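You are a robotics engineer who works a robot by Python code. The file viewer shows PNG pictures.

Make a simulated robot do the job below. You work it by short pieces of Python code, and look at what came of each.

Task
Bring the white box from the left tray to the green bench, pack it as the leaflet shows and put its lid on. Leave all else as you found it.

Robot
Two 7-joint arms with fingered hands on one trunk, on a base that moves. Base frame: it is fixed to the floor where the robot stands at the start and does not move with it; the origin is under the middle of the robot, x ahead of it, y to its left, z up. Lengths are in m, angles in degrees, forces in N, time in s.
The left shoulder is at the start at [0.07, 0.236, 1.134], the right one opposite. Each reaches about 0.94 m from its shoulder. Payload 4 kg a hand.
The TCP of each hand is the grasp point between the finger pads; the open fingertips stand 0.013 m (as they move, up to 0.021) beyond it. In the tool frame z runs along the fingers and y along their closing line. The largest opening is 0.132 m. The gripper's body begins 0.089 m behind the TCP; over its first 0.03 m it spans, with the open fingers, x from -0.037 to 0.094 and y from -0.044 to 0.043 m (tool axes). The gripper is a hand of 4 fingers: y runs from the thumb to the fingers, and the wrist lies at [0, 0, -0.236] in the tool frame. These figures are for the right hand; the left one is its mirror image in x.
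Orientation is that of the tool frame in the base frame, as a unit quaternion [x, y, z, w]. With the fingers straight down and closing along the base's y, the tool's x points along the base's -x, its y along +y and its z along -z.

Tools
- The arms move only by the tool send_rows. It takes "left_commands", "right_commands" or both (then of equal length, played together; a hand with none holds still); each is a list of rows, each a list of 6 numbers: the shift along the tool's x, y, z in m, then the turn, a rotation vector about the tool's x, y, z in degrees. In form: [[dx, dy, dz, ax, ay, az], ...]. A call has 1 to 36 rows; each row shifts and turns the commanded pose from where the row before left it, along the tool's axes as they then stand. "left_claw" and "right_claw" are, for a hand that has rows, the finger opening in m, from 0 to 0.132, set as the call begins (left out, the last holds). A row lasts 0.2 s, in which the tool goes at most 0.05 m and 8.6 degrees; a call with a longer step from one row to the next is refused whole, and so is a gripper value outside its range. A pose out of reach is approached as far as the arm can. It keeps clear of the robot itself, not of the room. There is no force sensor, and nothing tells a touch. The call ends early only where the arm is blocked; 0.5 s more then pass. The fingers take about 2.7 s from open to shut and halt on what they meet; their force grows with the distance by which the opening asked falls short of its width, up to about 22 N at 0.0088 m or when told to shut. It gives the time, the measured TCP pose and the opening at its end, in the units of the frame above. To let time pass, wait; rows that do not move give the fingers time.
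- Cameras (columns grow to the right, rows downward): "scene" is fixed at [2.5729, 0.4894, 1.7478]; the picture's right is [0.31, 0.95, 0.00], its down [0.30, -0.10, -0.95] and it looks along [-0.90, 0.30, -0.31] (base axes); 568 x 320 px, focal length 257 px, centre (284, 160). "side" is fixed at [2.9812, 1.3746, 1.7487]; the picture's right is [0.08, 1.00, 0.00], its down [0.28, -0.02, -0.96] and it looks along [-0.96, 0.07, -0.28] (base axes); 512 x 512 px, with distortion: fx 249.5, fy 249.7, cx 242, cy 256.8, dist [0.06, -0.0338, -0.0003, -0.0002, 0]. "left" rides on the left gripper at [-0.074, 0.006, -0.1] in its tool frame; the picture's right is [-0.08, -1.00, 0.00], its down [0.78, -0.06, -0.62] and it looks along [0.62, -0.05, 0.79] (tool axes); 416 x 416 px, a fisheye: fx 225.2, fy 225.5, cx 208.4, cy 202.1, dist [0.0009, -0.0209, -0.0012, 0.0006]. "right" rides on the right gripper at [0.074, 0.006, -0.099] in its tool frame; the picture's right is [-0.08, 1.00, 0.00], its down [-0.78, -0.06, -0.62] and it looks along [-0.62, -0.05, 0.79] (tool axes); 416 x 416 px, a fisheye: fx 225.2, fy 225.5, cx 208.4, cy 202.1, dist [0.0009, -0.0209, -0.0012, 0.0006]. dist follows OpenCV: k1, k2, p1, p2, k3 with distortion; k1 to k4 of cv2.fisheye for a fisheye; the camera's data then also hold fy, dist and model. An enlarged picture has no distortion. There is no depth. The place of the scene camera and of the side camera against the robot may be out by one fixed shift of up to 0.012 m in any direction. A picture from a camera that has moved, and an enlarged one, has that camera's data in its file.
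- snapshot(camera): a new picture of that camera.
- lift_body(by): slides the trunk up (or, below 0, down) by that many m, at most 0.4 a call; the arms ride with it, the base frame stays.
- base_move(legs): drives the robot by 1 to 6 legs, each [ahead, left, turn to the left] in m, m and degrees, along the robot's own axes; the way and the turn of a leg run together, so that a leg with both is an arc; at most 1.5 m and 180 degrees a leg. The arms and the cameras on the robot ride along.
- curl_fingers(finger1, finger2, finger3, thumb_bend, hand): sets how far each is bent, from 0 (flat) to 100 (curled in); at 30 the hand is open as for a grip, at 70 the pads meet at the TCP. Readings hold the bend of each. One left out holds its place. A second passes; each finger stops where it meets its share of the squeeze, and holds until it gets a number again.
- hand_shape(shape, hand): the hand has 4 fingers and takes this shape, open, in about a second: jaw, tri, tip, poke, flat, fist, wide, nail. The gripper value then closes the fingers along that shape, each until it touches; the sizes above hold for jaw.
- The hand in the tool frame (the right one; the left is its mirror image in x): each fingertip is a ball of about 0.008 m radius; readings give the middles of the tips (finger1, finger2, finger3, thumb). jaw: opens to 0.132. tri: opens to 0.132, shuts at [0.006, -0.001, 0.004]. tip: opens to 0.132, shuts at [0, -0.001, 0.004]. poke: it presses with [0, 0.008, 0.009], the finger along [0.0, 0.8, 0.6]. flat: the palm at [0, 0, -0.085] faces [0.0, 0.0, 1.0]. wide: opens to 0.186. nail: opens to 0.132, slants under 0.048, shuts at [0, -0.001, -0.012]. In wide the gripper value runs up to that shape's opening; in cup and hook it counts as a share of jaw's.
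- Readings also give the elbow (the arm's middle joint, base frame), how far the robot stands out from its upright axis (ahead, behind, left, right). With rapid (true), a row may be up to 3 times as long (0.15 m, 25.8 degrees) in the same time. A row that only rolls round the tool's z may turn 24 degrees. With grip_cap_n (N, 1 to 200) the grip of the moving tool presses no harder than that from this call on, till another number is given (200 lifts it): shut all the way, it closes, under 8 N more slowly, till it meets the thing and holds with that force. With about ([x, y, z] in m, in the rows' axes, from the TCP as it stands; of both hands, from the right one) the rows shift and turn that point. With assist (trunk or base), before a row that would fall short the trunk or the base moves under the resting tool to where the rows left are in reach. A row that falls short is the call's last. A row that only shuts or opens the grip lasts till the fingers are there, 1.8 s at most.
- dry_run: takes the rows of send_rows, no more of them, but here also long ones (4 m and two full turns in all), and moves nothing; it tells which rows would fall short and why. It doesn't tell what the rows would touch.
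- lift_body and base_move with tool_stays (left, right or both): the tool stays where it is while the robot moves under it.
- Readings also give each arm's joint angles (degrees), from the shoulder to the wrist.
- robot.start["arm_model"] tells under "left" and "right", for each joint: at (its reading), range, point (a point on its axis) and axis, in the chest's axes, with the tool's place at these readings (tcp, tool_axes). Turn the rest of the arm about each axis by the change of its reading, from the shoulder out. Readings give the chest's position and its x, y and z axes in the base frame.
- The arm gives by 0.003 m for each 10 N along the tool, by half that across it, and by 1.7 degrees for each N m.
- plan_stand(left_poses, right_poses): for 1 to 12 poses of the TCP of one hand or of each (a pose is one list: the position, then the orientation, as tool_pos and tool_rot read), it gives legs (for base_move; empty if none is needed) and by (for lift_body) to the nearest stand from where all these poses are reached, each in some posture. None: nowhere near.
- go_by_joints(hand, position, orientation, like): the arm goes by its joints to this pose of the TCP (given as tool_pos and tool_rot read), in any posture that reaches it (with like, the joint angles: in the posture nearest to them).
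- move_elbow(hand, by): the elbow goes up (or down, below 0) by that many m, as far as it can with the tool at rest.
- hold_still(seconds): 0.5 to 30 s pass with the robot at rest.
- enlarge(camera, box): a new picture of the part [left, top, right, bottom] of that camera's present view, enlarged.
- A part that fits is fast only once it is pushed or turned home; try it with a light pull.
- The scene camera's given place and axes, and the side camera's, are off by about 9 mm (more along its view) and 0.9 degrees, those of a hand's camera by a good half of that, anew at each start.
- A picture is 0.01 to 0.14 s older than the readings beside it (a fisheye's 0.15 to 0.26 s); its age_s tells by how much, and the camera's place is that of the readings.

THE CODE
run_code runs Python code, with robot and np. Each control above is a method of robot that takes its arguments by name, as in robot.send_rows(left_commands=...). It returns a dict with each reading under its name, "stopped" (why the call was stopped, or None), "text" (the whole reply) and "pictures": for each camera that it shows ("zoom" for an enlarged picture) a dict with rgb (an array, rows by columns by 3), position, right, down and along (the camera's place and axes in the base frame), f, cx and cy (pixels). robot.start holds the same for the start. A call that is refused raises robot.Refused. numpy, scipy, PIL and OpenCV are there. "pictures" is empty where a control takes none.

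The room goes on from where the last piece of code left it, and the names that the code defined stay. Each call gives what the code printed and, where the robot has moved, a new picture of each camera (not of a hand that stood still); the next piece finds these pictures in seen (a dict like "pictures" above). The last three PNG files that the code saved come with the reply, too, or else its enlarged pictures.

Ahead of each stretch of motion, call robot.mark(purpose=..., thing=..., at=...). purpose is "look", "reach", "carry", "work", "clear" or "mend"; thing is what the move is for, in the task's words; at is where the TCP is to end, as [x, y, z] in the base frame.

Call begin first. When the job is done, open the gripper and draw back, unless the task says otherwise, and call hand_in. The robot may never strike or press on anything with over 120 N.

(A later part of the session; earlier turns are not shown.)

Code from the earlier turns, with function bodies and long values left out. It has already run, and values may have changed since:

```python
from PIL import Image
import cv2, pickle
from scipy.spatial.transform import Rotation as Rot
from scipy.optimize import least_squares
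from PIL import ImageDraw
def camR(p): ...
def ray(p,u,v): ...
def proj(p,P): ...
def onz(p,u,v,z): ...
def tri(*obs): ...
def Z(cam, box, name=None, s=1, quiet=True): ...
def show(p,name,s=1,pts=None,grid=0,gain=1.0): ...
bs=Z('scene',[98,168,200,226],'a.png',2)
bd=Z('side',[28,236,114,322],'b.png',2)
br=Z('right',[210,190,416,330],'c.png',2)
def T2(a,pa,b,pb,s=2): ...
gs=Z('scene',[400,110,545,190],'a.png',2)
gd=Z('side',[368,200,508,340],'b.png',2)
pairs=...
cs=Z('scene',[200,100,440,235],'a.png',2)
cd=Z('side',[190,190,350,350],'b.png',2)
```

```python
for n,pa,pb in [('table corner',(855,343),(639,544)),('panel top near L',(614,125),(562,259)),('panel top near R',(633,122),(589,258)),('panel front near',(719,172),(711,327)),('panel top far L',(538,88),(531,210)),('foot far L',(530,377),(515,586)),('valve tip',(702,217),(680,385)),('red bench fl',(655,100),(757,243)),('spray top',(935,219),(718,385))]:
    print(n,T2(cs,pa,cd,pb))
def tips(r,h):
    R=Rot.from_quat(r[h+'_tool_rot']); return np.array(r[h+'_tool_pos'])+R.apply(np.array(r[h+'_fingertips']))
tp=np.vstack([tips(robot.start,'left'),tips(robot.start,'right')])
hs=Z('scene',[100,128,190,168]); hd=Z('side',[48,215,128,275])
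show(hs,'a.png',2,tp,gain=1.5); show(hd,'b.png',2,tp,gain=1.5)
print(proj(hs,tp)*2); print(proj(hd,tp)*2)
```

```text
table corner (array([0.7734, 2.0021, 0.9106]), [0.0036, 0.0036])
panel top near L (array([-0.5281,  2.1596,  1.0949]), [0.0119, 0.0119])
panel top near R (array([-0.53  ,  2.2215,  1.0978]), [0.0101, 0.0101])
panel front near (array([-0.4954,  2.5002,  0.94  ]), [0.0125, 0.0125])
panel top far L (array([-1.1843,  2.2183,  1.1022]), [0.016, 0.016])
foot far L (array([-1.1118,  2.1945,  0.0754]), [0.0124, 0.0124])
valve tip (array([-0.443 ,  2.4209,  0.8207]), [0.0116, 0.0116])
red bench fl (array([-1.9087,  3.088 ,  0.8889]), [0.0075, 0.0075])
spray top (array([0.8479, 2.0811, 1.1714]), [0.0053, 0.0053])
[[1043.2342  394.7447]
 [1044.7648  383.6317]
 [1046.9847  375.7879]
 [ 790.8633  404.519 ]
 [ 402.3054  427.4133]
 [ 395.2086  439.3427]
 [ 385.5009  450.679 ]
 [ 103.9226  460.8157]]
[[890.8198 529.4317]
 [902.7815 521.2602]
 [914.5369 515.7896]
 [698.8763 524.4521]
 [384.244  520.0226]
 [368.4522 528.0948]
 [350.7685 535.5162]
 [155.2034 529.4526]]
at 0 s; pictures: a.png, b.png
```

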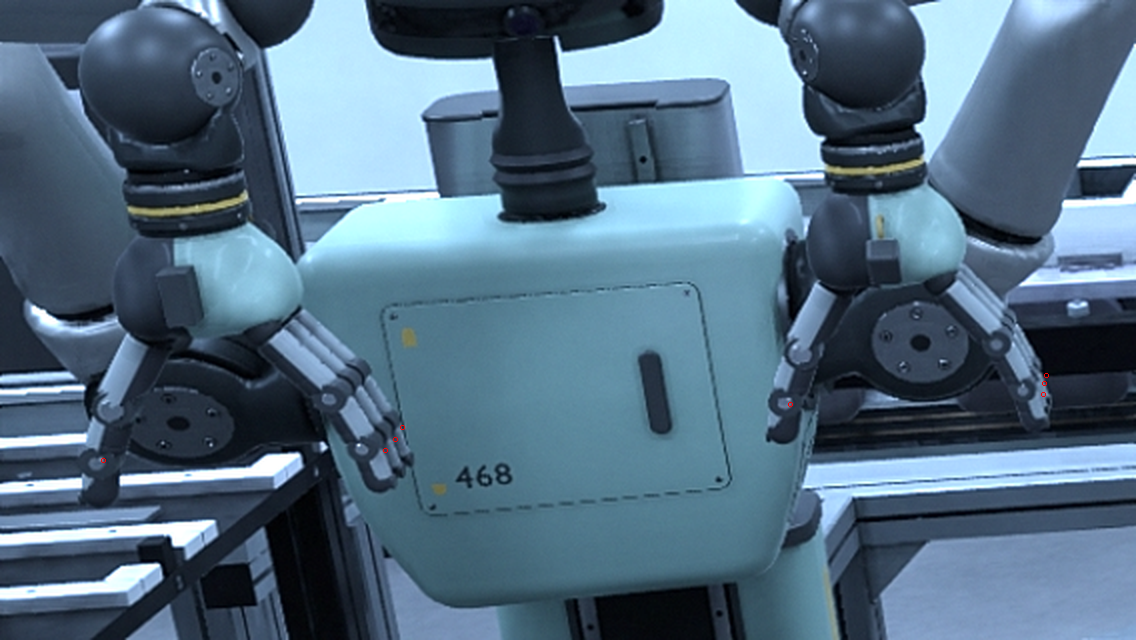

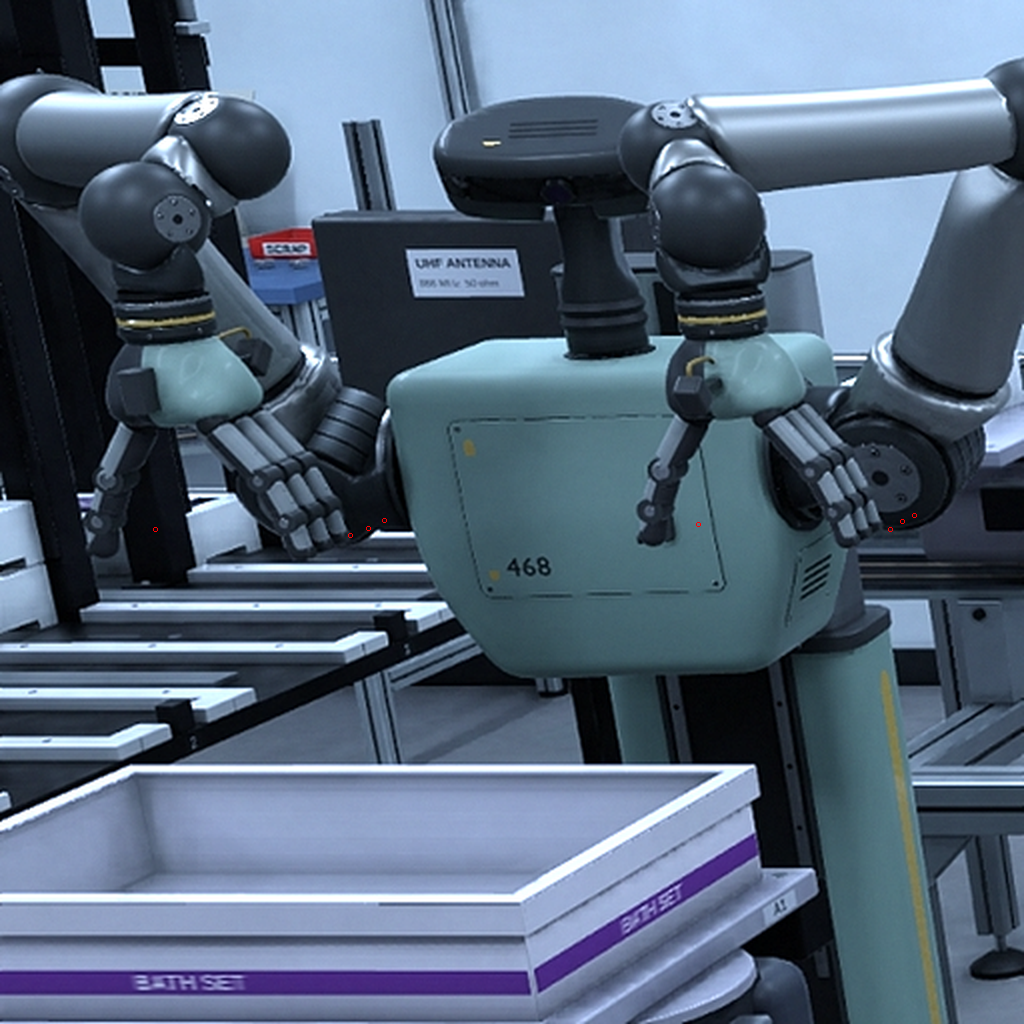

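```python
def corr(p,x):
    q=dict(p); R=Rot.from_rotvec(np.radians(x[3:6])).as_matrix()
    q['position']=np.array(p['position'])+x[:3]
    for k in('right','down','along'): q[k]=R@np.array(p[k])
    return q
known=[('s',hs,(1034,417),tp[0]),('s',hs,(783,431),tp[3]),('s',hs,(379,478),tp[6]),('s',hs,(99,492),tp[7]),
       ('d',hd,(848,537),tp[0]),('d',hd,(654,535),tp[3]),('d',hd,(302,548),tp[6]),('d',hd,(104,545),tp[7])]
pts={}
def addp(n,*o): pts[n]=o
for n,pa,pb in [('l0',(82,361),(79,462)),('l1',(935,283),(719,461)),('l2',(1000,112),(931,339)),('l3',(272,169),(360,338)),
 ('s0',(89,398),(85,491)),('s1',(935,319),(721,493)),('b0',(127,488),(117,570)),('b1',(942,406),(732,570)),
 ('t0',(62,517),(58,584)),('t1',(987,425),(755,586)),('t2',(1048,212),(984,433))]:
    pts[n]=[('s',bs,pa),('d',bd,pb)]
pts['l2'].append(('r',br,(656,318))); pts['l3'].append(('r',br,(85,309))); pts['t2'].append(('r',br,(594,227)))
for n,pa,pb in pairs: pts[n]=[('s',gs,pa),('d',gd,pb)]
for n,pa,pb in [('table corner',(855,343),(639,544)),('panel top near L',(614,125),(562,259)),('panel top near R',(633,122),(589,258)),('panel front near',(719,172),(711,327)),('panel top far L',(538,88),(531,210)),('foot far L',(530,377),(515,586)),('valve tip',(702,217),(680,385)),('red bench fl',(655,100),(757,243))]:
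    pts[n]=[('s',cs,pa),('d',cd,pb)]
for n,pa,pb in [('c0',(393,316),(457,429)),('c1',(432,507),(490,589)),('c2',(719,479),(716,583))]:
    pts[n]=[('s',hs,pa),('d',hd,pb)]
names=list(pts); P0=np.array([tri(*[(o[1],o[2][0]/2,o[2][1]/2) for o in pts[n]])[0] for n in names])
levels=[['l0','l1','l2','l3'],['t0','t1','t2','b0','b1'],['bench front -x','bench front +x','bench back +x','bench back -x'],['leaf TL','leaf TR'],['panel top near L','panel top far L']]
def res(x):
    c={'s':x[:6],'d':x[6:12],'r':x[12:18]}; P=x[18:].reshape(-1,3); r=[]
    for k,p,uv,X in known: r+=list((proj(corr(p,c[k]),X)[0]*2-uv)/3)
    for i,n in enumerate(names):
        for k,p,uv in pts[n]: r+=list((proj(corr(p,c[k]),P[i])[0]*2-uv)/1.5)
    for L in levels:
        z=P[[names.index(n) for n in L],2]; r+=list((z-z.mean())/0.0005)
    g=lambda n:P[names.index(n)]
    r+=[np.dot(g('l0')-g('l1'),g('l2')-g('l1'))/0.4/0.0005, np.dot(g('l0')-g('l3'),g('l2')-g('l3'))/0.4/0.0005]
    r+=list(x[:3]/0.009)+list(x[3:6]/0.55)+list(x[6:9]/0.009)+list(x[9:12]/0.55)+list(x[12:15]/0.003)+list(x[15:18]/0.3)
    return np.array(r)
sol=least_squares(res,np.r_[np.zeros(18),P0.ravel()],loss='soft_l1')
CS,CD,CR=sol.x[:6],sol.x[6:12],sol.x[12:18]; print(CS,CD,CR,np.sqrt(np.mean(sol.fun**2)))
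PW=dict(zip(names,sol.x[18:].reshape(-1,3)))
for n in names: print(n,PW[n])
```

```text
[ 0.0113  0.0017 -0.005  -0.2069  0.5617 -0.2007] [-0.0024  0.0012 -0.0042 -0.32    0.0245 -0.6398] [ 0.0002 -0.0004  0.0067  0.2577 -0.2162 -0.0013] 0.47130480015982273
l0 [ 0.9571 -0.0842  1.0584]
l1 [1.0035 0.3438 1.0586]
l2 [0.7409 0.3723 1.0584]
l3 [ 0.6937 -0.0551  1.0586]
s0 [ 0.9563 -0.0856  1.0366]
s1 [1.0027 0.3409 1.0362]
b0 [ 0.9521 -0.0801  0.9785]
b1 [0.9966 0.3369 0.9786]
t0 [ 0.9744 -0.104   0.9783]
t1 [1.026  0.3629 0.9782]
t2 [0.7257 0.3932 0.9783]
bench front -x [-0.8377  3.8405  0.8546]
bench front +x [0.6827 3.6781 0.8546]
bench back +x [0.7474 4.2962 0.8547]
bench back -x [-0.7795  4.4591  0.8545]
leaf TL [0.1348 4.2138 1.1554]
leaf TR [0.6807 4.1495 1.1552]
leaf BR [0.6684 3.9739 0.8638]
shampoo top front L [-0.4455  3.8277  0.9137]
black top [0.5855 3.7701 0.9205]
yellow top [0.3706 3.7829 0.9182]
orange [0.1025 3.8716 0.9206]
cream [0.0089 3.8775 0.9214]
red [-0.1854  4.3368  0.9192]
div1 L [-0.1861  3.7919  0.8927]
div1 R [0.0577 3.7753 0.8953]
door handle [-1.1007  4.444   1.0219]
table corner [0.7553 2.0302 0.9   ]
panel top near L [-0.5939  2.213   1.0874]
panel top near R [-0.6028  2.2789  1.0872]
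panel front near [-0.5663  2.5634  0.9246]
panel top far L [-1.3185  2.295   1.0874]
foot far L [-1.2363  2.261   0.0292]
valve tip [-0.5129  2.4808  0.8025]
red bench fl [-2.0628  3.2007  0.8598]
c0 [ 0.1423 -0.0903  1.1747]
c1 [ 0.1358 -0.0909  1.0357]
c2 [0.1356 0.0916 1.036 ]
at 0 s; pictures: none, as the robot has not moved
```

```python
g1=Z('side',[383,230,433,270],'a.png',2)
g2=Z('side',[415,238,465,278],'b.png',2)
g3=Z('scene',[418,126,482,152],'c.png',2)
```

```text
at 0 s; pictures: a.png, b.png, c.png
```

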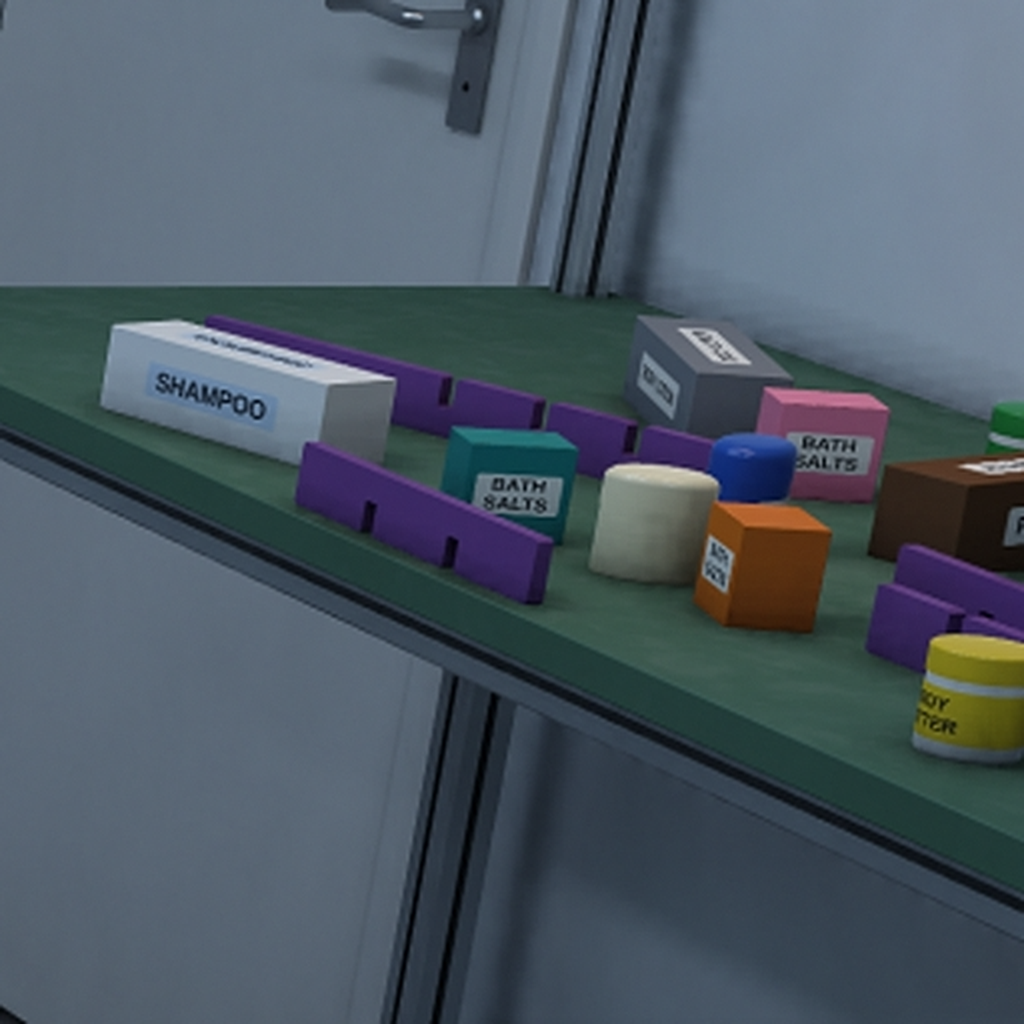

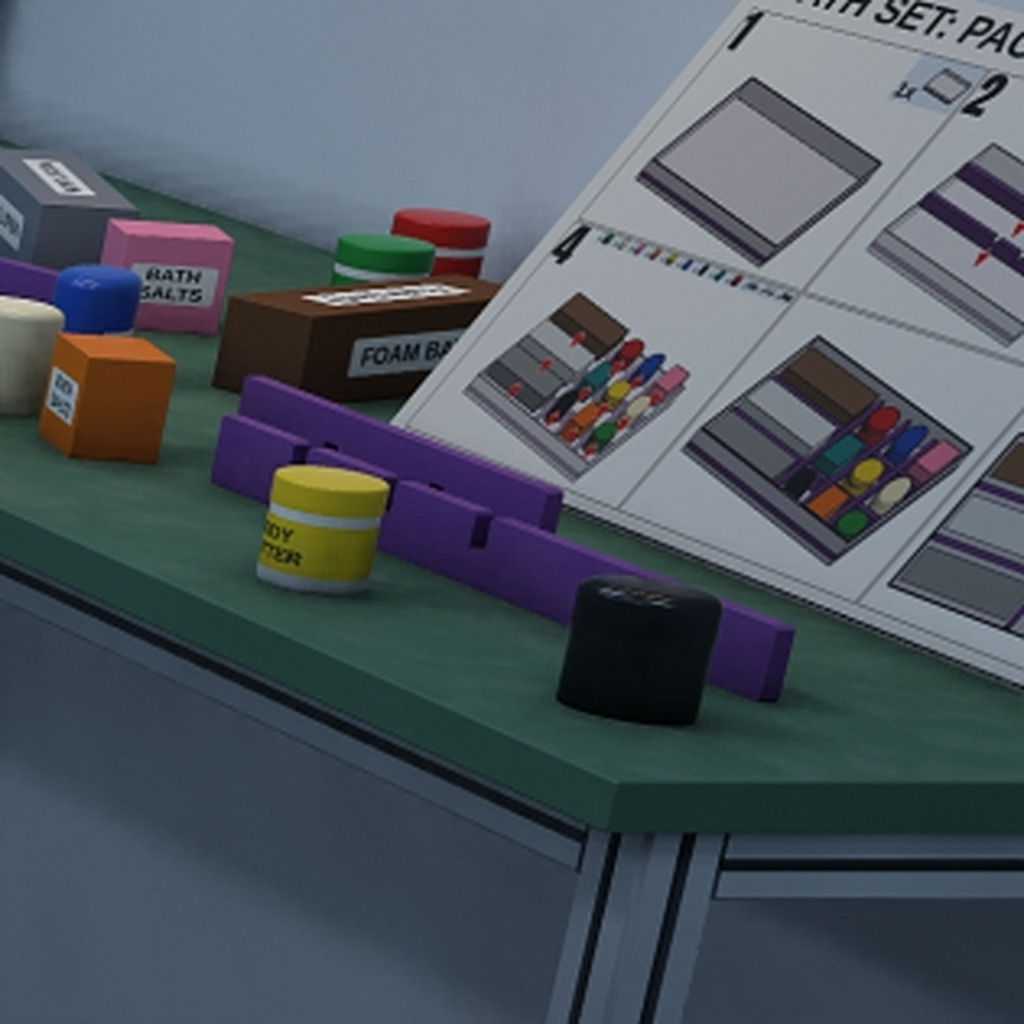

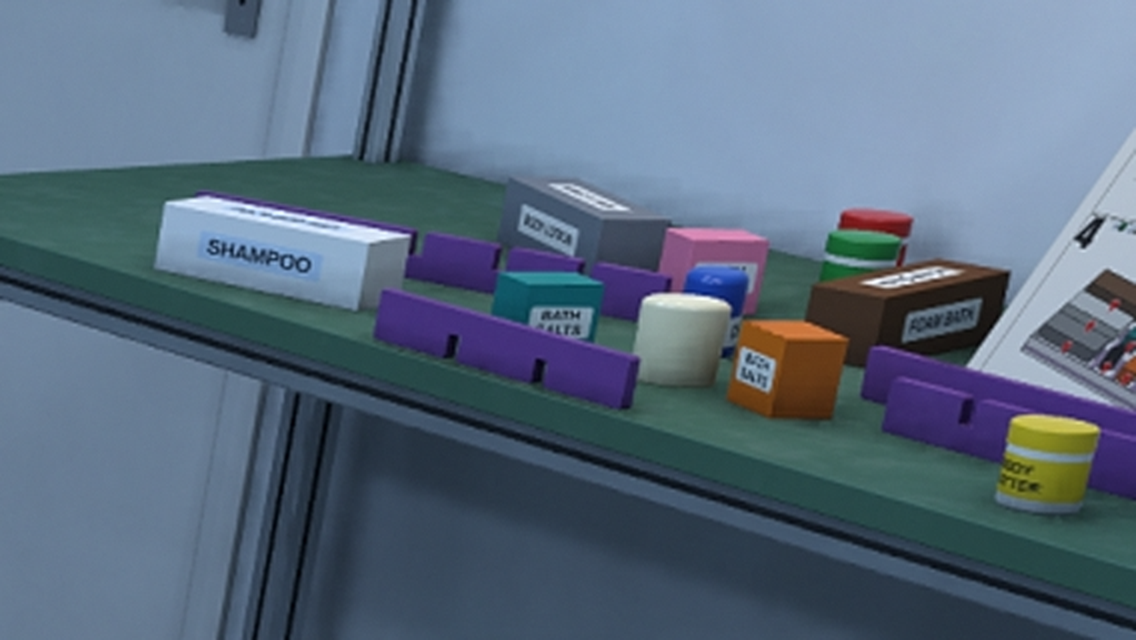

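```python
k1=Z('scene',[150,172,196,204],'a.png',2)
k2=Z('right',[222,205,322,305],'b.png',2)
k3=Z('scene',[470,118,535,158]); 
# rectify leaflet
def rect(p,quad,W,H):
    M=cv2.getPerspectiveTransform(np.float32(quad),np.float32([[0,0],[W,0],[W,H],[0,H]]))
    return cv2.warpPerspective(p['rgb'],M,(W,H),flags=cv2.INTER_CUBIC)
k4=Z('side',[437,228,497,276])
A=rect(k3,[(160,25),(515,85),(362,288),(38,205)],1100,700)
B=rect(k4,[(135,79),(491,163),(280,400),(-30,275)],1100,700)
Image.fromarray(np.vstack([A,B])).save('c.png')
```

```text
at 0 s; pictures: a.png, b.png, c.png
```

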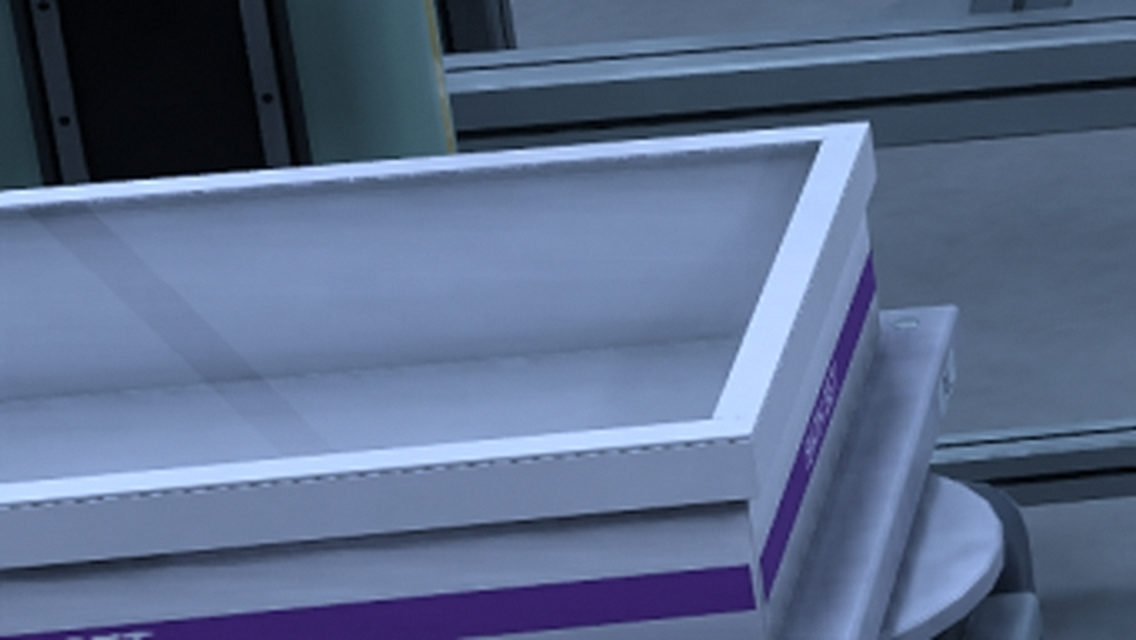

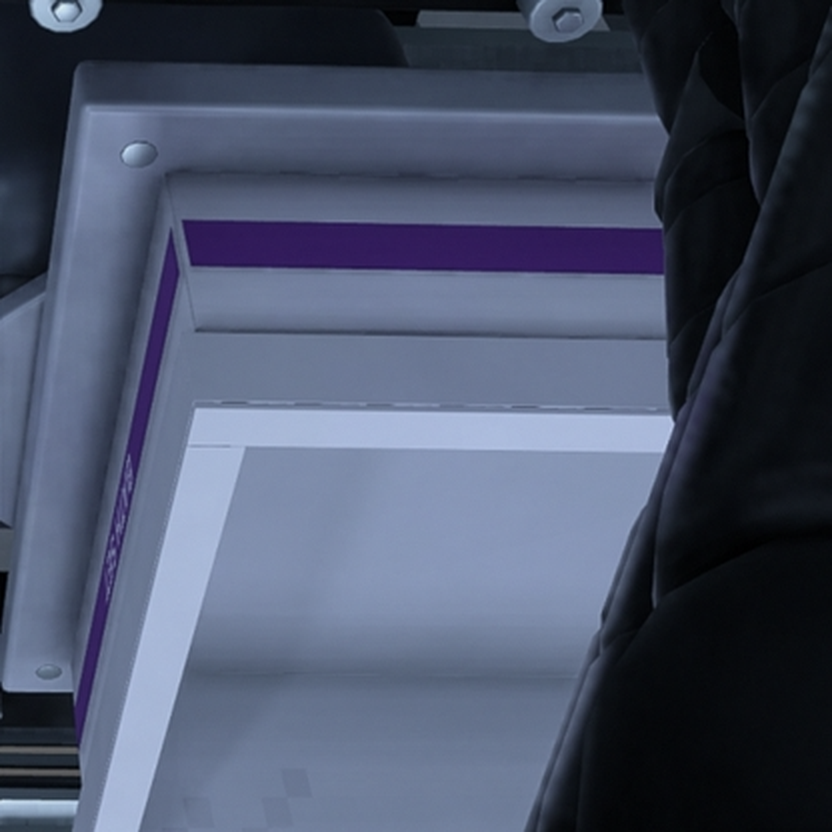

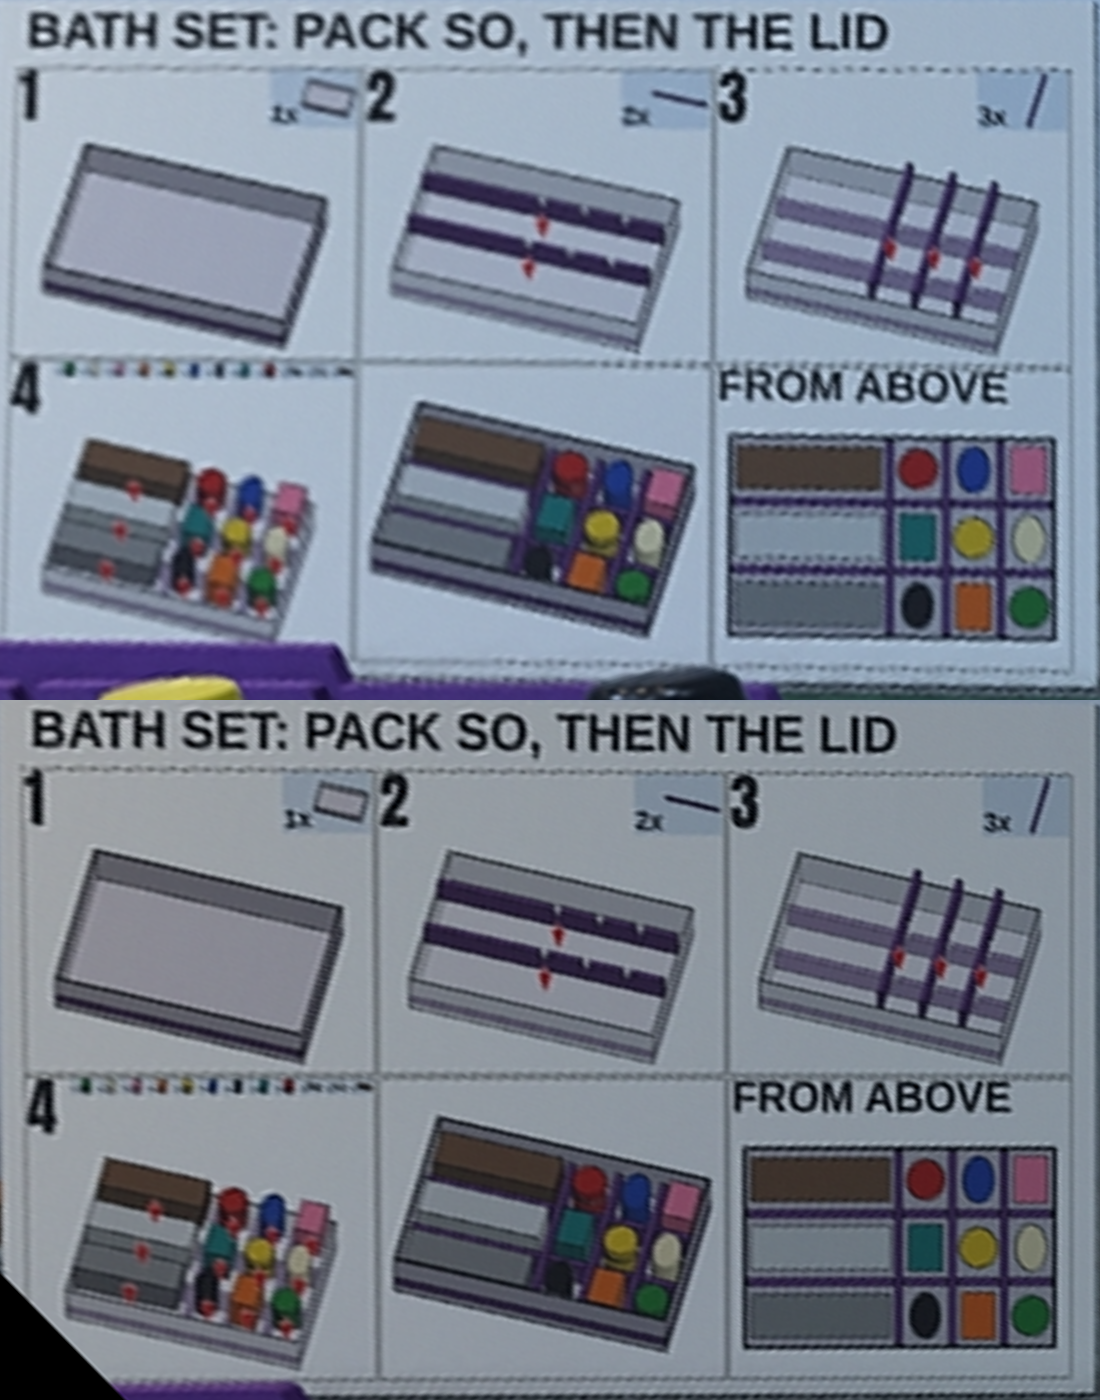

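```python
TH=np.radians(-6.15); RW=Rot.from_euler('z',TH).as_matrix()
def toR(P): return np.array(P)@RW
def toB(P): return np.array(P)@RW.T
def oz(p,c,uv,z,s=2): return toR(onz(corr(p,c),uv[0]/s,uv[1]/s,z))
ZB=0.8546
for n in ['l0','l1','l2','l3','b0','b1','t0','t1','t2','bench front -x','bench front +x','bench back +x','bench back -x','leaf TL','leaf TR','leaf BR','table corner','valve tip','panel front near']: print(n,toR(PW[n]))
def TT(a,pa,b,pb): 
    P,e=tri((corr(a,CS),pa[0]/2,pa[1]/2),(corr(b,CD),pb[0]/2,pb[1]/2)); return toR(P),e
for n,pa,pb in [('sham TFL',(165,201),(113,327)),('sham TFR',(372,242),(330,390)),('sham TBR',(410,234),(396,378)),('sham BFL',(154,268),(101,406)),
 ('L1 left top',(197,193),(207,317)),('grey TFL',(512,179),(638,317)),('grey TFR',(602,219),(700,375)),('grey TBR',(671,220),(793,381)),
 ('pink TFL',(681,238),(781,402)),('pink TFR',(768,239),(889,407)),('teal TFL',(526,283),(470,447)),('teal TFR',(604,282),(579,447)),
 ('S1 BL',(374,339),(295,502)),('S1 BR',(624,408),(530,603)),('S1 TR',(631,358),(540,543)),('orange TF',(781,335),(742,533)),('orange TR',(848,338),(831,534)),('brown BL',(803,335),(868,555))]:
    print(n,TT(g3,pa,g1,pb))
for n,pa,pb in [('L2 TL',(890,378),(222,417)),('S2 TL',(870,347),(247,377)),('brown TL',(813,285),(230,294)),('brown TF',(880,300),(310,320)),('green',(863,234),(385,241)),('red',(876,214),(441,216)),('blue',(716,272),(97,274))]:
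    print(n,TT(g3,pa,g2,pb))
for n,uv in [('L2 BR',(762,700)),('leaf BL',(392,420))]: print(n,oz(g2,CD,uv,ZB))
```

```text
l0 [0.9606 0.0188 1.0584]
l1 [0.9609 0.4493 1.0586]
l2 [0.6968 0.4496 1.0584]
l3 [0.6956 0.0195 1.0586]
b0 [0.9552 0.0224 0.9785]
b1 [0.9547 0.4417 0.9786]
t0 [0.98   0.001  0.9783]
t1 [0.9813 0.4708 0.9782]
t2 [0.6794 0.4686 0.9783]
bench front -x [-1.2443  3.7287  0.8546]
bench front +x [0.2847 3.7301 0.8546]
bench back +x [0.2829 4.3515 0.8547]
bench back -x [-1.2527  4.35    0.8545]
leaf TL [-0.3174  4.204   1.1554]
leaf TR [0.2323 4.1985 1.1552]
leaf BR [0.2388 4.0227 0.8638]
table corner [0.5334 2.0994 0.9   ]
valve tip [-0.7757  2.4116  0.8025]
panel front near [-0.8376  2.488   0.9246]
sham TFL (array([-0.8557,  3.7639,  0.9139]), [0.0007, 0.0007])
sham TFR (array([-0.6693,  3.8073,  0.9138]), [0.0012, 0.0012])
sham TBR (array([-0.6866,  3.8601,  0.916 ]), [0.0005, 0.0005])
sham BFL (array([-0.8571,  3.7652,  0.8554]), [0.0009, 0.0009])
L1 left top (array([-0.9591,  3.8879,  0.896 ]), [0.001, 0.001])
grey TFL (array([-0.8679,  4.1321,  0.9154]), [0.0016, 0.0016])
grey TFR (array([-0.7116,  4.0764,  0.9123]), [0.0001, 0.0001])
grey TBR (array([-0.6859,  4.1207,  0.9144]), [0.0001, 0.0001])
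pink TFL (array([-0.6326,  4.0786,  0.9124]), [0.0004, 0.0004])
pink TFR (array([-0.5831,  4.1138,  0.9205]), [0.0008, 0.0008])
teal TFL (array([-0.4981,  3.7967,  0.9172]), [0.0008, 0.0008])
teal TFR (array([-0.481 ,  3.8536,  0.92  ]), [0.0005, 0.0005])
S1 BL (array([-0.5864,  3.7469,  0.8558]), [0.0016, 0.0016])
S1 BR (array([-0.3377,  3.7474,  0.8581]), [0.0008, 0.0008])
S1 TR (array([-0.3427,  3.75  ,  0.8954]), [0.0001, 0.0001])
orange TF (array([-0.3019,  3.841 ,  0.9152]), [0.0028, 0.0028])
orange TR (array([-0.2781,  3.8769,  0.9186]), [0.0005, 0.0005])
brown BL (array([-0.4457,  4.0202,  0.8672]), [0.0073, 0.0073])
L2 TL (array([-0.2449,  3.8863,  0.8953]), [0.0001, 0.0001])
S2 TL (array([-0.3313,  3.9585,  0.8957]), [0.0007, 0.0007])
brown TL (array([-0.4519,  4.0248,  0.9158]), [0.0016, 0.0016])
brown TF (array([-0.41  ,  4.0465,  0.9108]), [0.0007, 0.0007])
green (array([-0.5878,  4.214 ,  0.9181]), [0.0002, 0.0002])
red (array([-0.6531,  4.2955,  0.9184]), [0.0009, 0.0009])
blue (array([-0.4838,  3.9626,  0.9218]), [0.0006, 0.0006])
L2 BR [0.1556 3.9032 0.8546]
leaf BL [-0.3849  4.0903  0.8546]
at 0 s; pictures: none, as the robot has not moved
```

```python
AM=robot.start['arm_model']
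def _rot(a,t):
    a=a/np.linalg.norm(a); K=np.array([[0,-a[2],a[1]],[a[2],0,-a[0]],[-a[1],a[0],0]]); return np.eye(3)+np.sin(t)*K+(1-np.cos(t))*K@K
_M={h:dict(at=np.array(AM[h]['at']),pt=np.array(AM[h]['point']),ax=np.array(AM[h]['axis']),tcp=np.array(AM[h]['tcp']),R=np.array(AM[h]['tool_axes']).T,lo=np.array(AM[h]['range'])[:,0],hi=np.array(AM[h]['range'])[:,1]) for h in('left','right')}
for h in _M:
    U,_,Vt=np.linalg.svd(_M[h]['R']); _M[h]['R']=U@Vt
def fk(h,q,full=False):
    m=_M[h]; R=np.eye(3); t=np.zeros(3); P=[]; A=[]
    for i in range(7):
        P.append(R@m['pt'][i]+t); A.append(R@m['ax'][i])
        Ri=_rot(m['ax'][i],np.radians(q[i]-m['at'][i])); t=t+R@(m['pt'][i]-Ri@m['pt'][i]); R=R@Ri
    p=R@m['tcp']+t; Rt=R@m['R']
    return (p,Rt,np.array(P),np.array(A)) if full else (p,Rt)
def ik(h,p,R,q0,it=60,wc=0.15):
    m=_M[h]; q=np.array(q0,float); mid=(m['lo']+m['hi'])/2; half=(m['hi']-m['lo'])/2
    for k in range(it):
        pp,RR,P,A=fk(h,q,True)
        e=np.r_[p-pp,0.3*Rot.from_matrix(R@RR.T).as_rotvec()]
        J=np.vstack([np.cross(A,pp-P).T,0.3*A.T])
        n=np.linalg.norm(e)
        if n>0.1: e=e*0.1/n
        Ji=J.T@np.linalg.inv(J@J.T+1e-4*np.eye(6))
        s=(q-mid)/half; g=-wc*s**5*(k<it-8)
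        dq=Ji@e+(np.eye(7)-Ji@J)@g
        q=np.clip(q+np.degrees(dq),m['lo'],m['hi'])
    pp,RR=fk(h,q); err=np.linalg.norm(p-pp)+0.3*np.linalg.norm(Rot.from_matrix(R@RR.T).as_rotvec())
    return q,err,np.minimum(q-m['lo'],m['hi']-q).min()
def iks(h,p,R,n=25,seed=0):
    rg=np.random.default_rng(seed); out=[]
    for i in range(n):
        q,e,mg=ik(h,p,R,rg.uniform(_M[h]['lo'],_M[h]['hi']),it=90)
        if e<0.002 and not any(np.abs(q-o[0]).max()<25 for o in out): out.append((q,mg,fk(h,q,True)[2][3]))
    return sorted(out,key=lambda o:-o[1])
def frame(z,y):
    z=np.array(z,float);z/=np.linalg.norm(z);y=np.array(y,float);y=y-z*(y@z);y/=np.linalg.norm(y); return np.stack([np.cross(y,z),y,z],1)
t=np.radians(27)
for h,s in(('left',1),('right',-1)):
    R=frame([0,-s*np.sin(t),-np.cos(t)],[0,s,0])
    for x,z in((0.5,-0.1),(0.65,-0.1),(0.5,-0.3),(0.65,-0.3)):
        p=np.array([x,s*0.218,z])-R@np.array([0,0.074,0.005])
        print(h,x,z)
        for o in iks(h,p,R,14): print('   ',o[0].round(0),round(o[1]),o[2].round(2))
R0=robot.start['pictures']['right']; L0=robot.start['pictures']['left']
print('front frame bar', toR(tri((R0,416-697/2.5,416-765/2.5),(L0,975/2.5,215/2.5))[0]), toR(tri((R0,416-65/2.5,416-700/2.5),(L0,260/2.5,15/2.5))[0]))
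print('feet',toR(onz(L0,345/2.5,478/2.5,0.01)),toR(onz(L0,90/2.5,503/2.5,0.01)),toR(onz(L0,410/2.5,85/2.5,0.01)),toR(onz(L0,762/2.5,168/2.5,0.01)),toR(onz(L0,828/2.5,223/2.5,0.01)))
```

```text
left 0.5 -0.1
    [ 131.   48. -108.  104.  -69.   44. -113.] 15 [0.26 0.47 0.16]
    [ -30.  138.   43.  108.  -43.   51. -103.] 9 [0.22 0.45 0.23]
    [152. -15. 147. 103.  80.  39. -52.] 0 [0.25 0.16 0.29]
left 0.65 -0.1
    [ 128.   23. -129.   64.  -60.   62. -129.] 18 [0.34 0.35 0.19]
left 0.5 -0.3
    [ 100.   54. -100.  110.  -63.   19. -119.] 21 [0.29 0.5  0.04]
    [ -50.  138.   35.  113.  -29.   28. -107.] 9 [0.29 0.45 0.16]
    [129. -20. 146. 109.  70.  17. -72.] 1 [0.34 0.13 0.19]
left 0.65 -0.3
    [ 104.   32. -115.   71.  -57.   37. -132.] 27 [0.37 0.39 0.07]
    [111. -11. 139.  62.  81.  20. -42.] 3 [0.4  0.19 0.1 ]
right 0.5 -0.1
    [ 131.   48. -108.  104.  -69.   44. -113.] 15 [ 0.26 -0.47  0.16]
    [ -30.  138.   44.  108.  -43.   51. -103.] 9 [ 0.22 -0.45  0.23]
    [152. -15. 147. 103.  80.  39. -52.] 0 [ 0.25 -0.16  0.29]
right 0.65 -0.1
    [ 128.   23. -129.   64.  -60.   61. -129.] 18 [ 0.34 -0.35  0.19]
right 0.5 -0.3
    [ 100.   54. -100.  110.  -63.   19. -119.] 21 [ 0.29 -0.5   0.04]
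    [ -50.  138.   36.  113.  -29.   28. -107.] 9 [ 0.29 -0.46  0.15]
    [129. -20. 146. 109.  70.  17. -71.] 1 [ 0.34 -0.13  0.19]
right 0.65 -0.3
    [ 104.   32. -115.   71.  -57.   37. -132.] 27 [ 0.37 -0.39  0.07]
    [111. -11. 139.  62.  81.  20. -42.] 3 [ 0.4  -0.19  0.1 ]
front frame bar [ 0.5631 -0.2463  0.6657] [0.5724 0.6084 0.6505]
feet [-0.4929  0.631   0.01  ] [-0.7676  1.6306  0.01  ] [0.5318 0.555  0.01  ] [ 0.5231 -0.2154  0.01  ] [ 0.4586 -0.4202  0.01  ]
at 0 s; pictures: none, as the robot has not moved
```

```python
ST={'r':robot.start}; LOG=[]
def upd(r):
    ST['r']=r
    if r.get('stopped'): print('STOPPED:',r['stopped'])
    return r
def pose(h,r=None):
    r=r or ST['r']; return np.array(r[h+'_tool_pos']),Rot.from_quat(r[h+'_tool_rot']).as_matrix()
def poseR(h,r=None):
    p,R=pose(h,r); return toR(p),RW.T@R
def status(*hs):
    r=ST['r']; b=r['robot x, y, heading']
    print('t',r['clock'],'base(room)',toR([b[0],b[1],0])[:2],round(b[2]+6.15,2),'chest z',r['chest position'][2])
    for h in hs or('left','right'):
        p,R=poseR(h); print(h,p,'y',R[:,1],'z',R[:,2],'w',r[h+'_grip_width'],'bend',r[h+'_bend'],'\n    q',r[h+'_joint angles'],'elb',toR(r[h+'_elbow']))
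def quat(R): return list(map(float,Rot.from_matrix(R).as_quat()))
def fl(v): return [float(round(x,5)) for x in v]
def drive(*wps,**kw):
    # wps: (u,v,heading) in room axes; straight or arc legs
    b=ST['r']['robot x, y, heading']; c=toR([b[0],b[1],0])[:2]; a=b[2]+6.15; legs=[]
    for u,v,hd in wps:
        d=np.array([u,v])-c; da=hd-a; t=np.radians(da); am=np.radians(a)+t/2
        k=1 if abs(t)<1e-6 else (t/2)/np.sin(t/2)
        legs.append(fl([k*(d[0]*np.cos(am)+d[1]*np.sin(am)),k*(-d[0]*np.sin(am)+d[1]*np.cos(am)),da])); c=np.array([u,v]); a=hd
    print('legs',legs); return upd(robot.base_move(legs=legs,**kw))
TIP=np.array([0,0.074,0.005]); TILT=np.radians(32)
def sideR(out,tilt=TILT):
    out=np.array(out,float); return frame(-out*np.sin(tilt)+np.array([0,0,-np.cos(tilt)]),out)
Rl=sideR([0,1,0]); pl=np.array([0.48,0.26,1.15])-Rl@TIP
ch=np.array(ST['r']['chest position'])
q,e,mg=ik('left',pl-ch,Rl,[135,45,-112,100,-70,50,-115]); print(q,e,mg,fk('left',q,True)[2][3])
robot.mark(purpose='reach',thing='white box',at=fl(pl))
r=upd(robot.go_by_joints(hand='left',position=fl(pl),orientation=quat(Rl),like=fl(q))); print(r['text'][:300]); status()
```

```text
[ 150.4789   47.0488 -119.6279   94.4025  -75.3062   62.2875 -122.9962] 3.8610672178399333e-16 8.69377490340105 [0.2062 0.4704 0.2168]
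clock: 7.5
left_tool_pos: [0.4807, 0.1986, 1.1946]
left_tool_rot: [0.001, 0.961, -0.277, 0.001]
left_grip_width: 0.1318
left_shape: jaw
left_bend: [30.0, 30.0, 30.0, 30.0]
left_fingertips: [[-0.0231, 0.0741, 0.0049], [0.0005, 0.0741, 0.0043], [0.0227, 0.0744, 0.0054], [-0.0005, -0.076, 0.0037]]
left
t 7.5 base(room) [-0.002 -0.   ] 6.25 chest z 1.1344
left [0.4567 0.249  1.1946] y [-0.0882  0.842  -0.5323] z [ 0.0584 -0.5291 -0.8466] w 0.1318 bend [30.0, 30.0, 30.0, 30.0] 
    q [152.4, 47.2, -121.2, 95.3, -73.7, 63.1, -121.9] elb [0.1509 0.49   1.3545]
right [ 0.4832 -0.051   1.1661] y [-0.1051  0.9945 -0.002 ] z [-0.0018 -0.0022 -1.    ] w 0.1318 bend [30.0, 30.0, 30.0, 30.0] 
    q [152.9, 14.3, -121.4, 90.3, -83.8, 59.5, 61.5] elb [ 0.2697 -0.2648  1.4325]
at 7 s; pictures: scene, left, side
```

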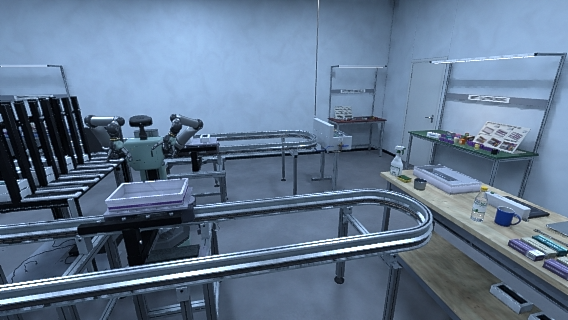

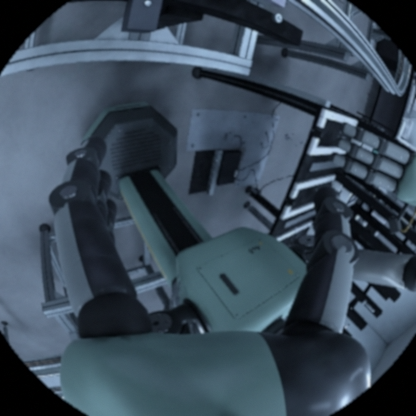

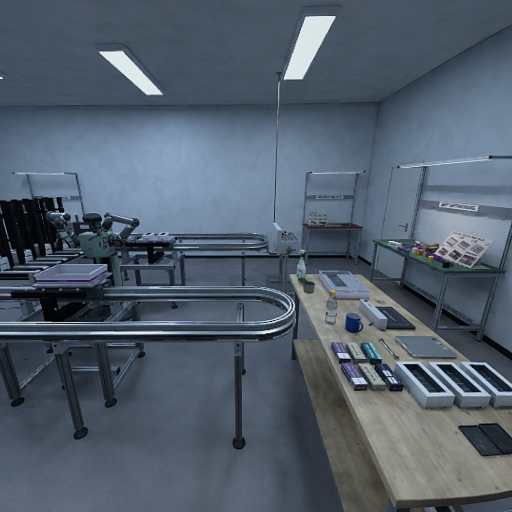

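```python
def slerp(Ra,Rb,s): return Ra@Rot.from_rotvec(Rot.from_matrix(Ra.T@Rb).as_rotvec()*s).as_matrix()
def ang(Ra,Rb): return np.degrees(np.linalg.norm(Rot.from_matrix(Ra.T@Rb).as_rotvec()))
def Rz(d): return Rot.from_euler('z',d,degrees=True).as_matrix()
def plan(W,v=0.045,w=8.2,blend=0.25,vend=None):
    # W: {hand:[(p,R),...]} in room axes, same count for both; returns {hand:[(p,R) per row]}
    hs=list(W); P={h:[poseR(h)]+[(np.array(p,float),R) for p,R in W[h]] for h in hs}; n=len(P[hs[0]])-1
    vs=v if isinstance(v,(list,tuple)) else [v]*n
    T=np.array([max(max(np.linalg.norm(P[h][i+1][0]-P[h][i][0])/vs[i],ang(P[h][i][1],P[h][i+1][1])/w) for h in hs)+1e-6 for i in range(n)])
    C=np.r_[0,np.cumsum(T)]
    def lin(h,t):
        i=min(max(np.searchsorted(C,t,side='right')-1,0),n-1); s=(t-C[i])/T[i]
        return P[h][i][0]*(1-s)+P[h][i+1][0]*s, slerp(P[h][i][1],P[h][i+1][1],s)
    def at(h,t):
        for i in range(1,n):
            b=min(blend*min(T[i-1],T[i]),1.2)
            if b>1e-4 and abs(t-C[i])<b:
                s=(t-C[i]+b)/(2*b); a0=lin(h,C[i]-b); a1=P[h][i]; a2=lin(h,C[i]+b)
                return (1-s)**2*a0[0]+2*s*(1-s)*a1[0]+s*s*a2[0], slerp(slerp(a0[1],a1[1],s),slerp(a1[1],a2[1],s),s)
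        return lin(h,t)
    N=int(np.ceil(C[-1]+ (1.0 if C[-1]>1 else 0))); wt=np.ones(N)
    if N>=2 and C[-1]>1: wt[0]=0.5; wt[-1]=0.5
    ts=np.cumsum(wt)/wt.sum()*C[-1]
    return {h:[P[h][0]]+[at(h,t) for t in ts] for h in hs}
def torows(seq):
    return [[float(x) for x in np.r_[Ra.T@(pb-pa),np.degrees(Rot.from_matrix(Ra.T@Rb).as_rotvec())].round(6)] for (pa,Ra),(pb,Rb) in zip(seq[:-1],seq[1:])]
def move(left=None,right=None,v=0.045,w=8.2,blend=0.25,dry=False,check=True,**kw):
    W={h:x for h,x in(('left',left),('right',right)) if x is not None}
    S=plan(W,v,w,blend); rows={h:torows(S[h]) for h in S}; N=len(next(iter(rows.values())))
    if dry or check:
        d=robot.dry_run(**{h+'_commands':rows[h][:36] for h in rows}); ST['dry']=d
        if dry: print(N,'rows;',d['text']); return S
        if not dry_ok(d): print('DRY:',d['text']); raise RuntimeError('dry run falls short')
    k=int(np.ceil(N/36)); m=int(np.ceil(N/k))
    for i in range(0,N,m):
        r=upd(robot.send_rows(**{h+'_commands':rows[h][i:i+m] for h in rows},**kw)); kw={a:b for a,b in kw.items() if 'claw' not in a}
        if r.get('stopped'): break
    for h in S:
        p,R=poseR(h); print(h,N,'rows, off',((p-S[h][-1][0])*1000).round(1),'mm',round(ang(R,S[h][-1][1]),2),'deg w',r[h+'_grip_width'])
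    if r.get('stopped'): raise RuntimeError('stopped: '+str(r['stopped']))
    return r
robot.mark(purpose='reach',thing='white box',at=fl(toB([0.60,0.43,1.19])))
r=drive((0.14,0.234,0)); print(r['text'][:200]); status()
BC=np.array([0.8285,0.2343,0.9783]); HL=0.210
RL=sideR([0,1,0]); RR=sideR([0,-1,0])
def tipat(p,R,tip=TIP): return (np.array(p,float)-R@tip,R)
p0,R0_=poseR('right'); pL,RL0=poseR('left')
eL=tipat(BC+[0,HL+0.008+0.03,0.135],RL); eR=tipat(BC+[0,-HL-0.008-0.03,0.135],RR)
midR=((p0+eR[0])/2+[0,0,0.02],slerp(Rz(90)@R0_,Rz(-90)@RR,0.5))
midL=((pL+eL[0])/2,slerp(RL0,RL,0.5))
S=move(left=[midL,eL],right=[midR,eR],dry=True); print(ST['dry'].keys())
```

```text
legs [[0.15463, 0.22604, -6.25]]
clock: 9.8
left_tool_pos: [0.6659, 0.3644, 1.1933]
left_tool_rot: [0.054, 0.959, -0.278, -0.015]
left_grip_width: 0.1318
left_shape: jaw
left_bend: [30.0, 30.0, 30.0, 30.0]
left_fingertips: [[-0.0231,
t 9.8 base(room) [0.1414 0.2338] -0.15 chest z 1.1336
left [0.623  0.4336 1.1933] y [ 0.0047  0.845  -0.5348] z [-0.0015 -0.5348 -0.845 ] w 0.1318 bend [30.0, 30.0, 30.0, 30.0] 
    q [152.3, 47.2, -121.2, 95.3, -73.7, 63.1, -121.9] elb [0.3464 0.7052 1.3528]
right [0.6163 0.1312 1.1638] y [ 0.0048  1.     -0.0021] z [-0.0019 -0.0021 -1.    ] w 0.1318 bend [30.0, 30.0, 30.0, 30.0] 
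    q [152.8, 14.2, -121.5, 90.2, -83.8, 59.5, 61.4] elb [ 0.3831 -0.0596  1.4319]
24 rows; right hand would fall short: row 24 (row 24: joint 3 at its end (1 is at the shoulder); short by 0.003 m and 2.0 degrees; another posture of the arm reaches the last pose; with assist the robot looks for a place from which the rows are in reach)
left fingertips at the last pose, as now bent (base frame): [[0.897, 0.387, 1.113], [0.874, 0.389, 1.113], [0.851, 0.392, 1.113], [0.86, 0.263, 1.193]]
right fingertips at the last pose, as now bent (base frame): [[0.844, -0.107, 1.115], [0.821, -0.104, 1.115], [0.798, -0.102, 1.115], [0.834, 0.021, 1.195]]
dict_keys(['stopped', 'text', 'right hand would fall short', 'left fingertips at the last pose, as now bent (base frame)', 'right fingertips at the last pose, as now bent (base frame)', 'pictures'])
at 10 s; pictures: scene, right, left, side
```

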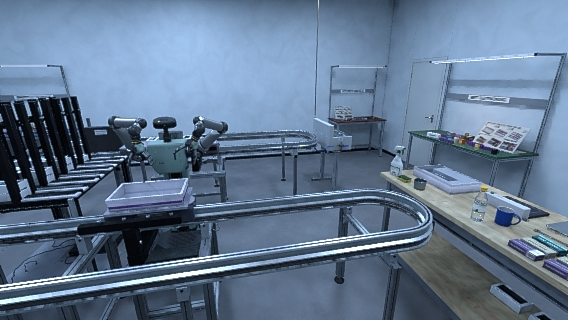

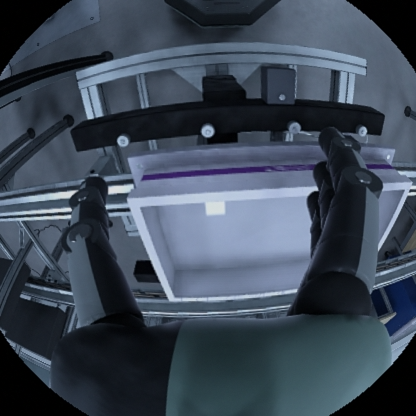

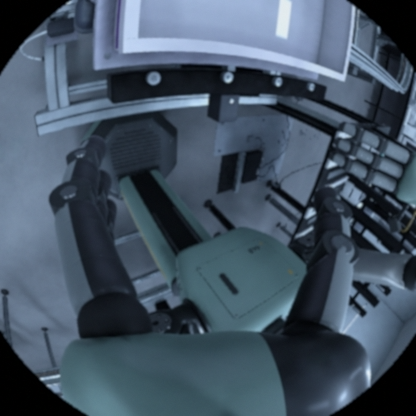

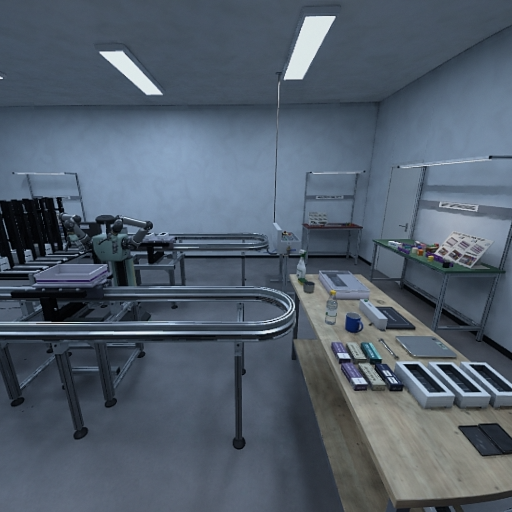

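```python
def dry_ok(d): return not any('would fall short' in k for k in d) and 'would fall short' not in d['text']
PIC={}
def HZ(h,box,key,name=None,s=2,**k):
    p=dict(Z(h,box)); p['tool']=pose(h); p['hand']=h; PIC[key]=p
    if name: show(p,name,s,**k)
    return p
def boxpts(c,yaw,L,Wd,z):
    return np.array([c[:3]+Rz(yaw)@np.array([a*Wd/2,b*L/2,0])+[0,0,z] for a,b in((-1,-1),(-1,1),(1,1),(1,-1))])
lidP=toB(boxpts(BC,0,0.430,0.265,0.080)); botP=toB(boxpts(BC,0,0.42,0.254,0))
HZ('right',[100,130,260,310],'r1','a.png',pts=np.vstack([lidP,botP]))
HZ('left',[85,0,205,120],'l1','b.png',pts=np.vstack([lidP,botP]))
HZ('left',[265,0,385,120],'l2','c.png',pts=np.vstack([lidP,botP]))
```

```text
at 10 s; pictures: a.png, b.png, c.png
```

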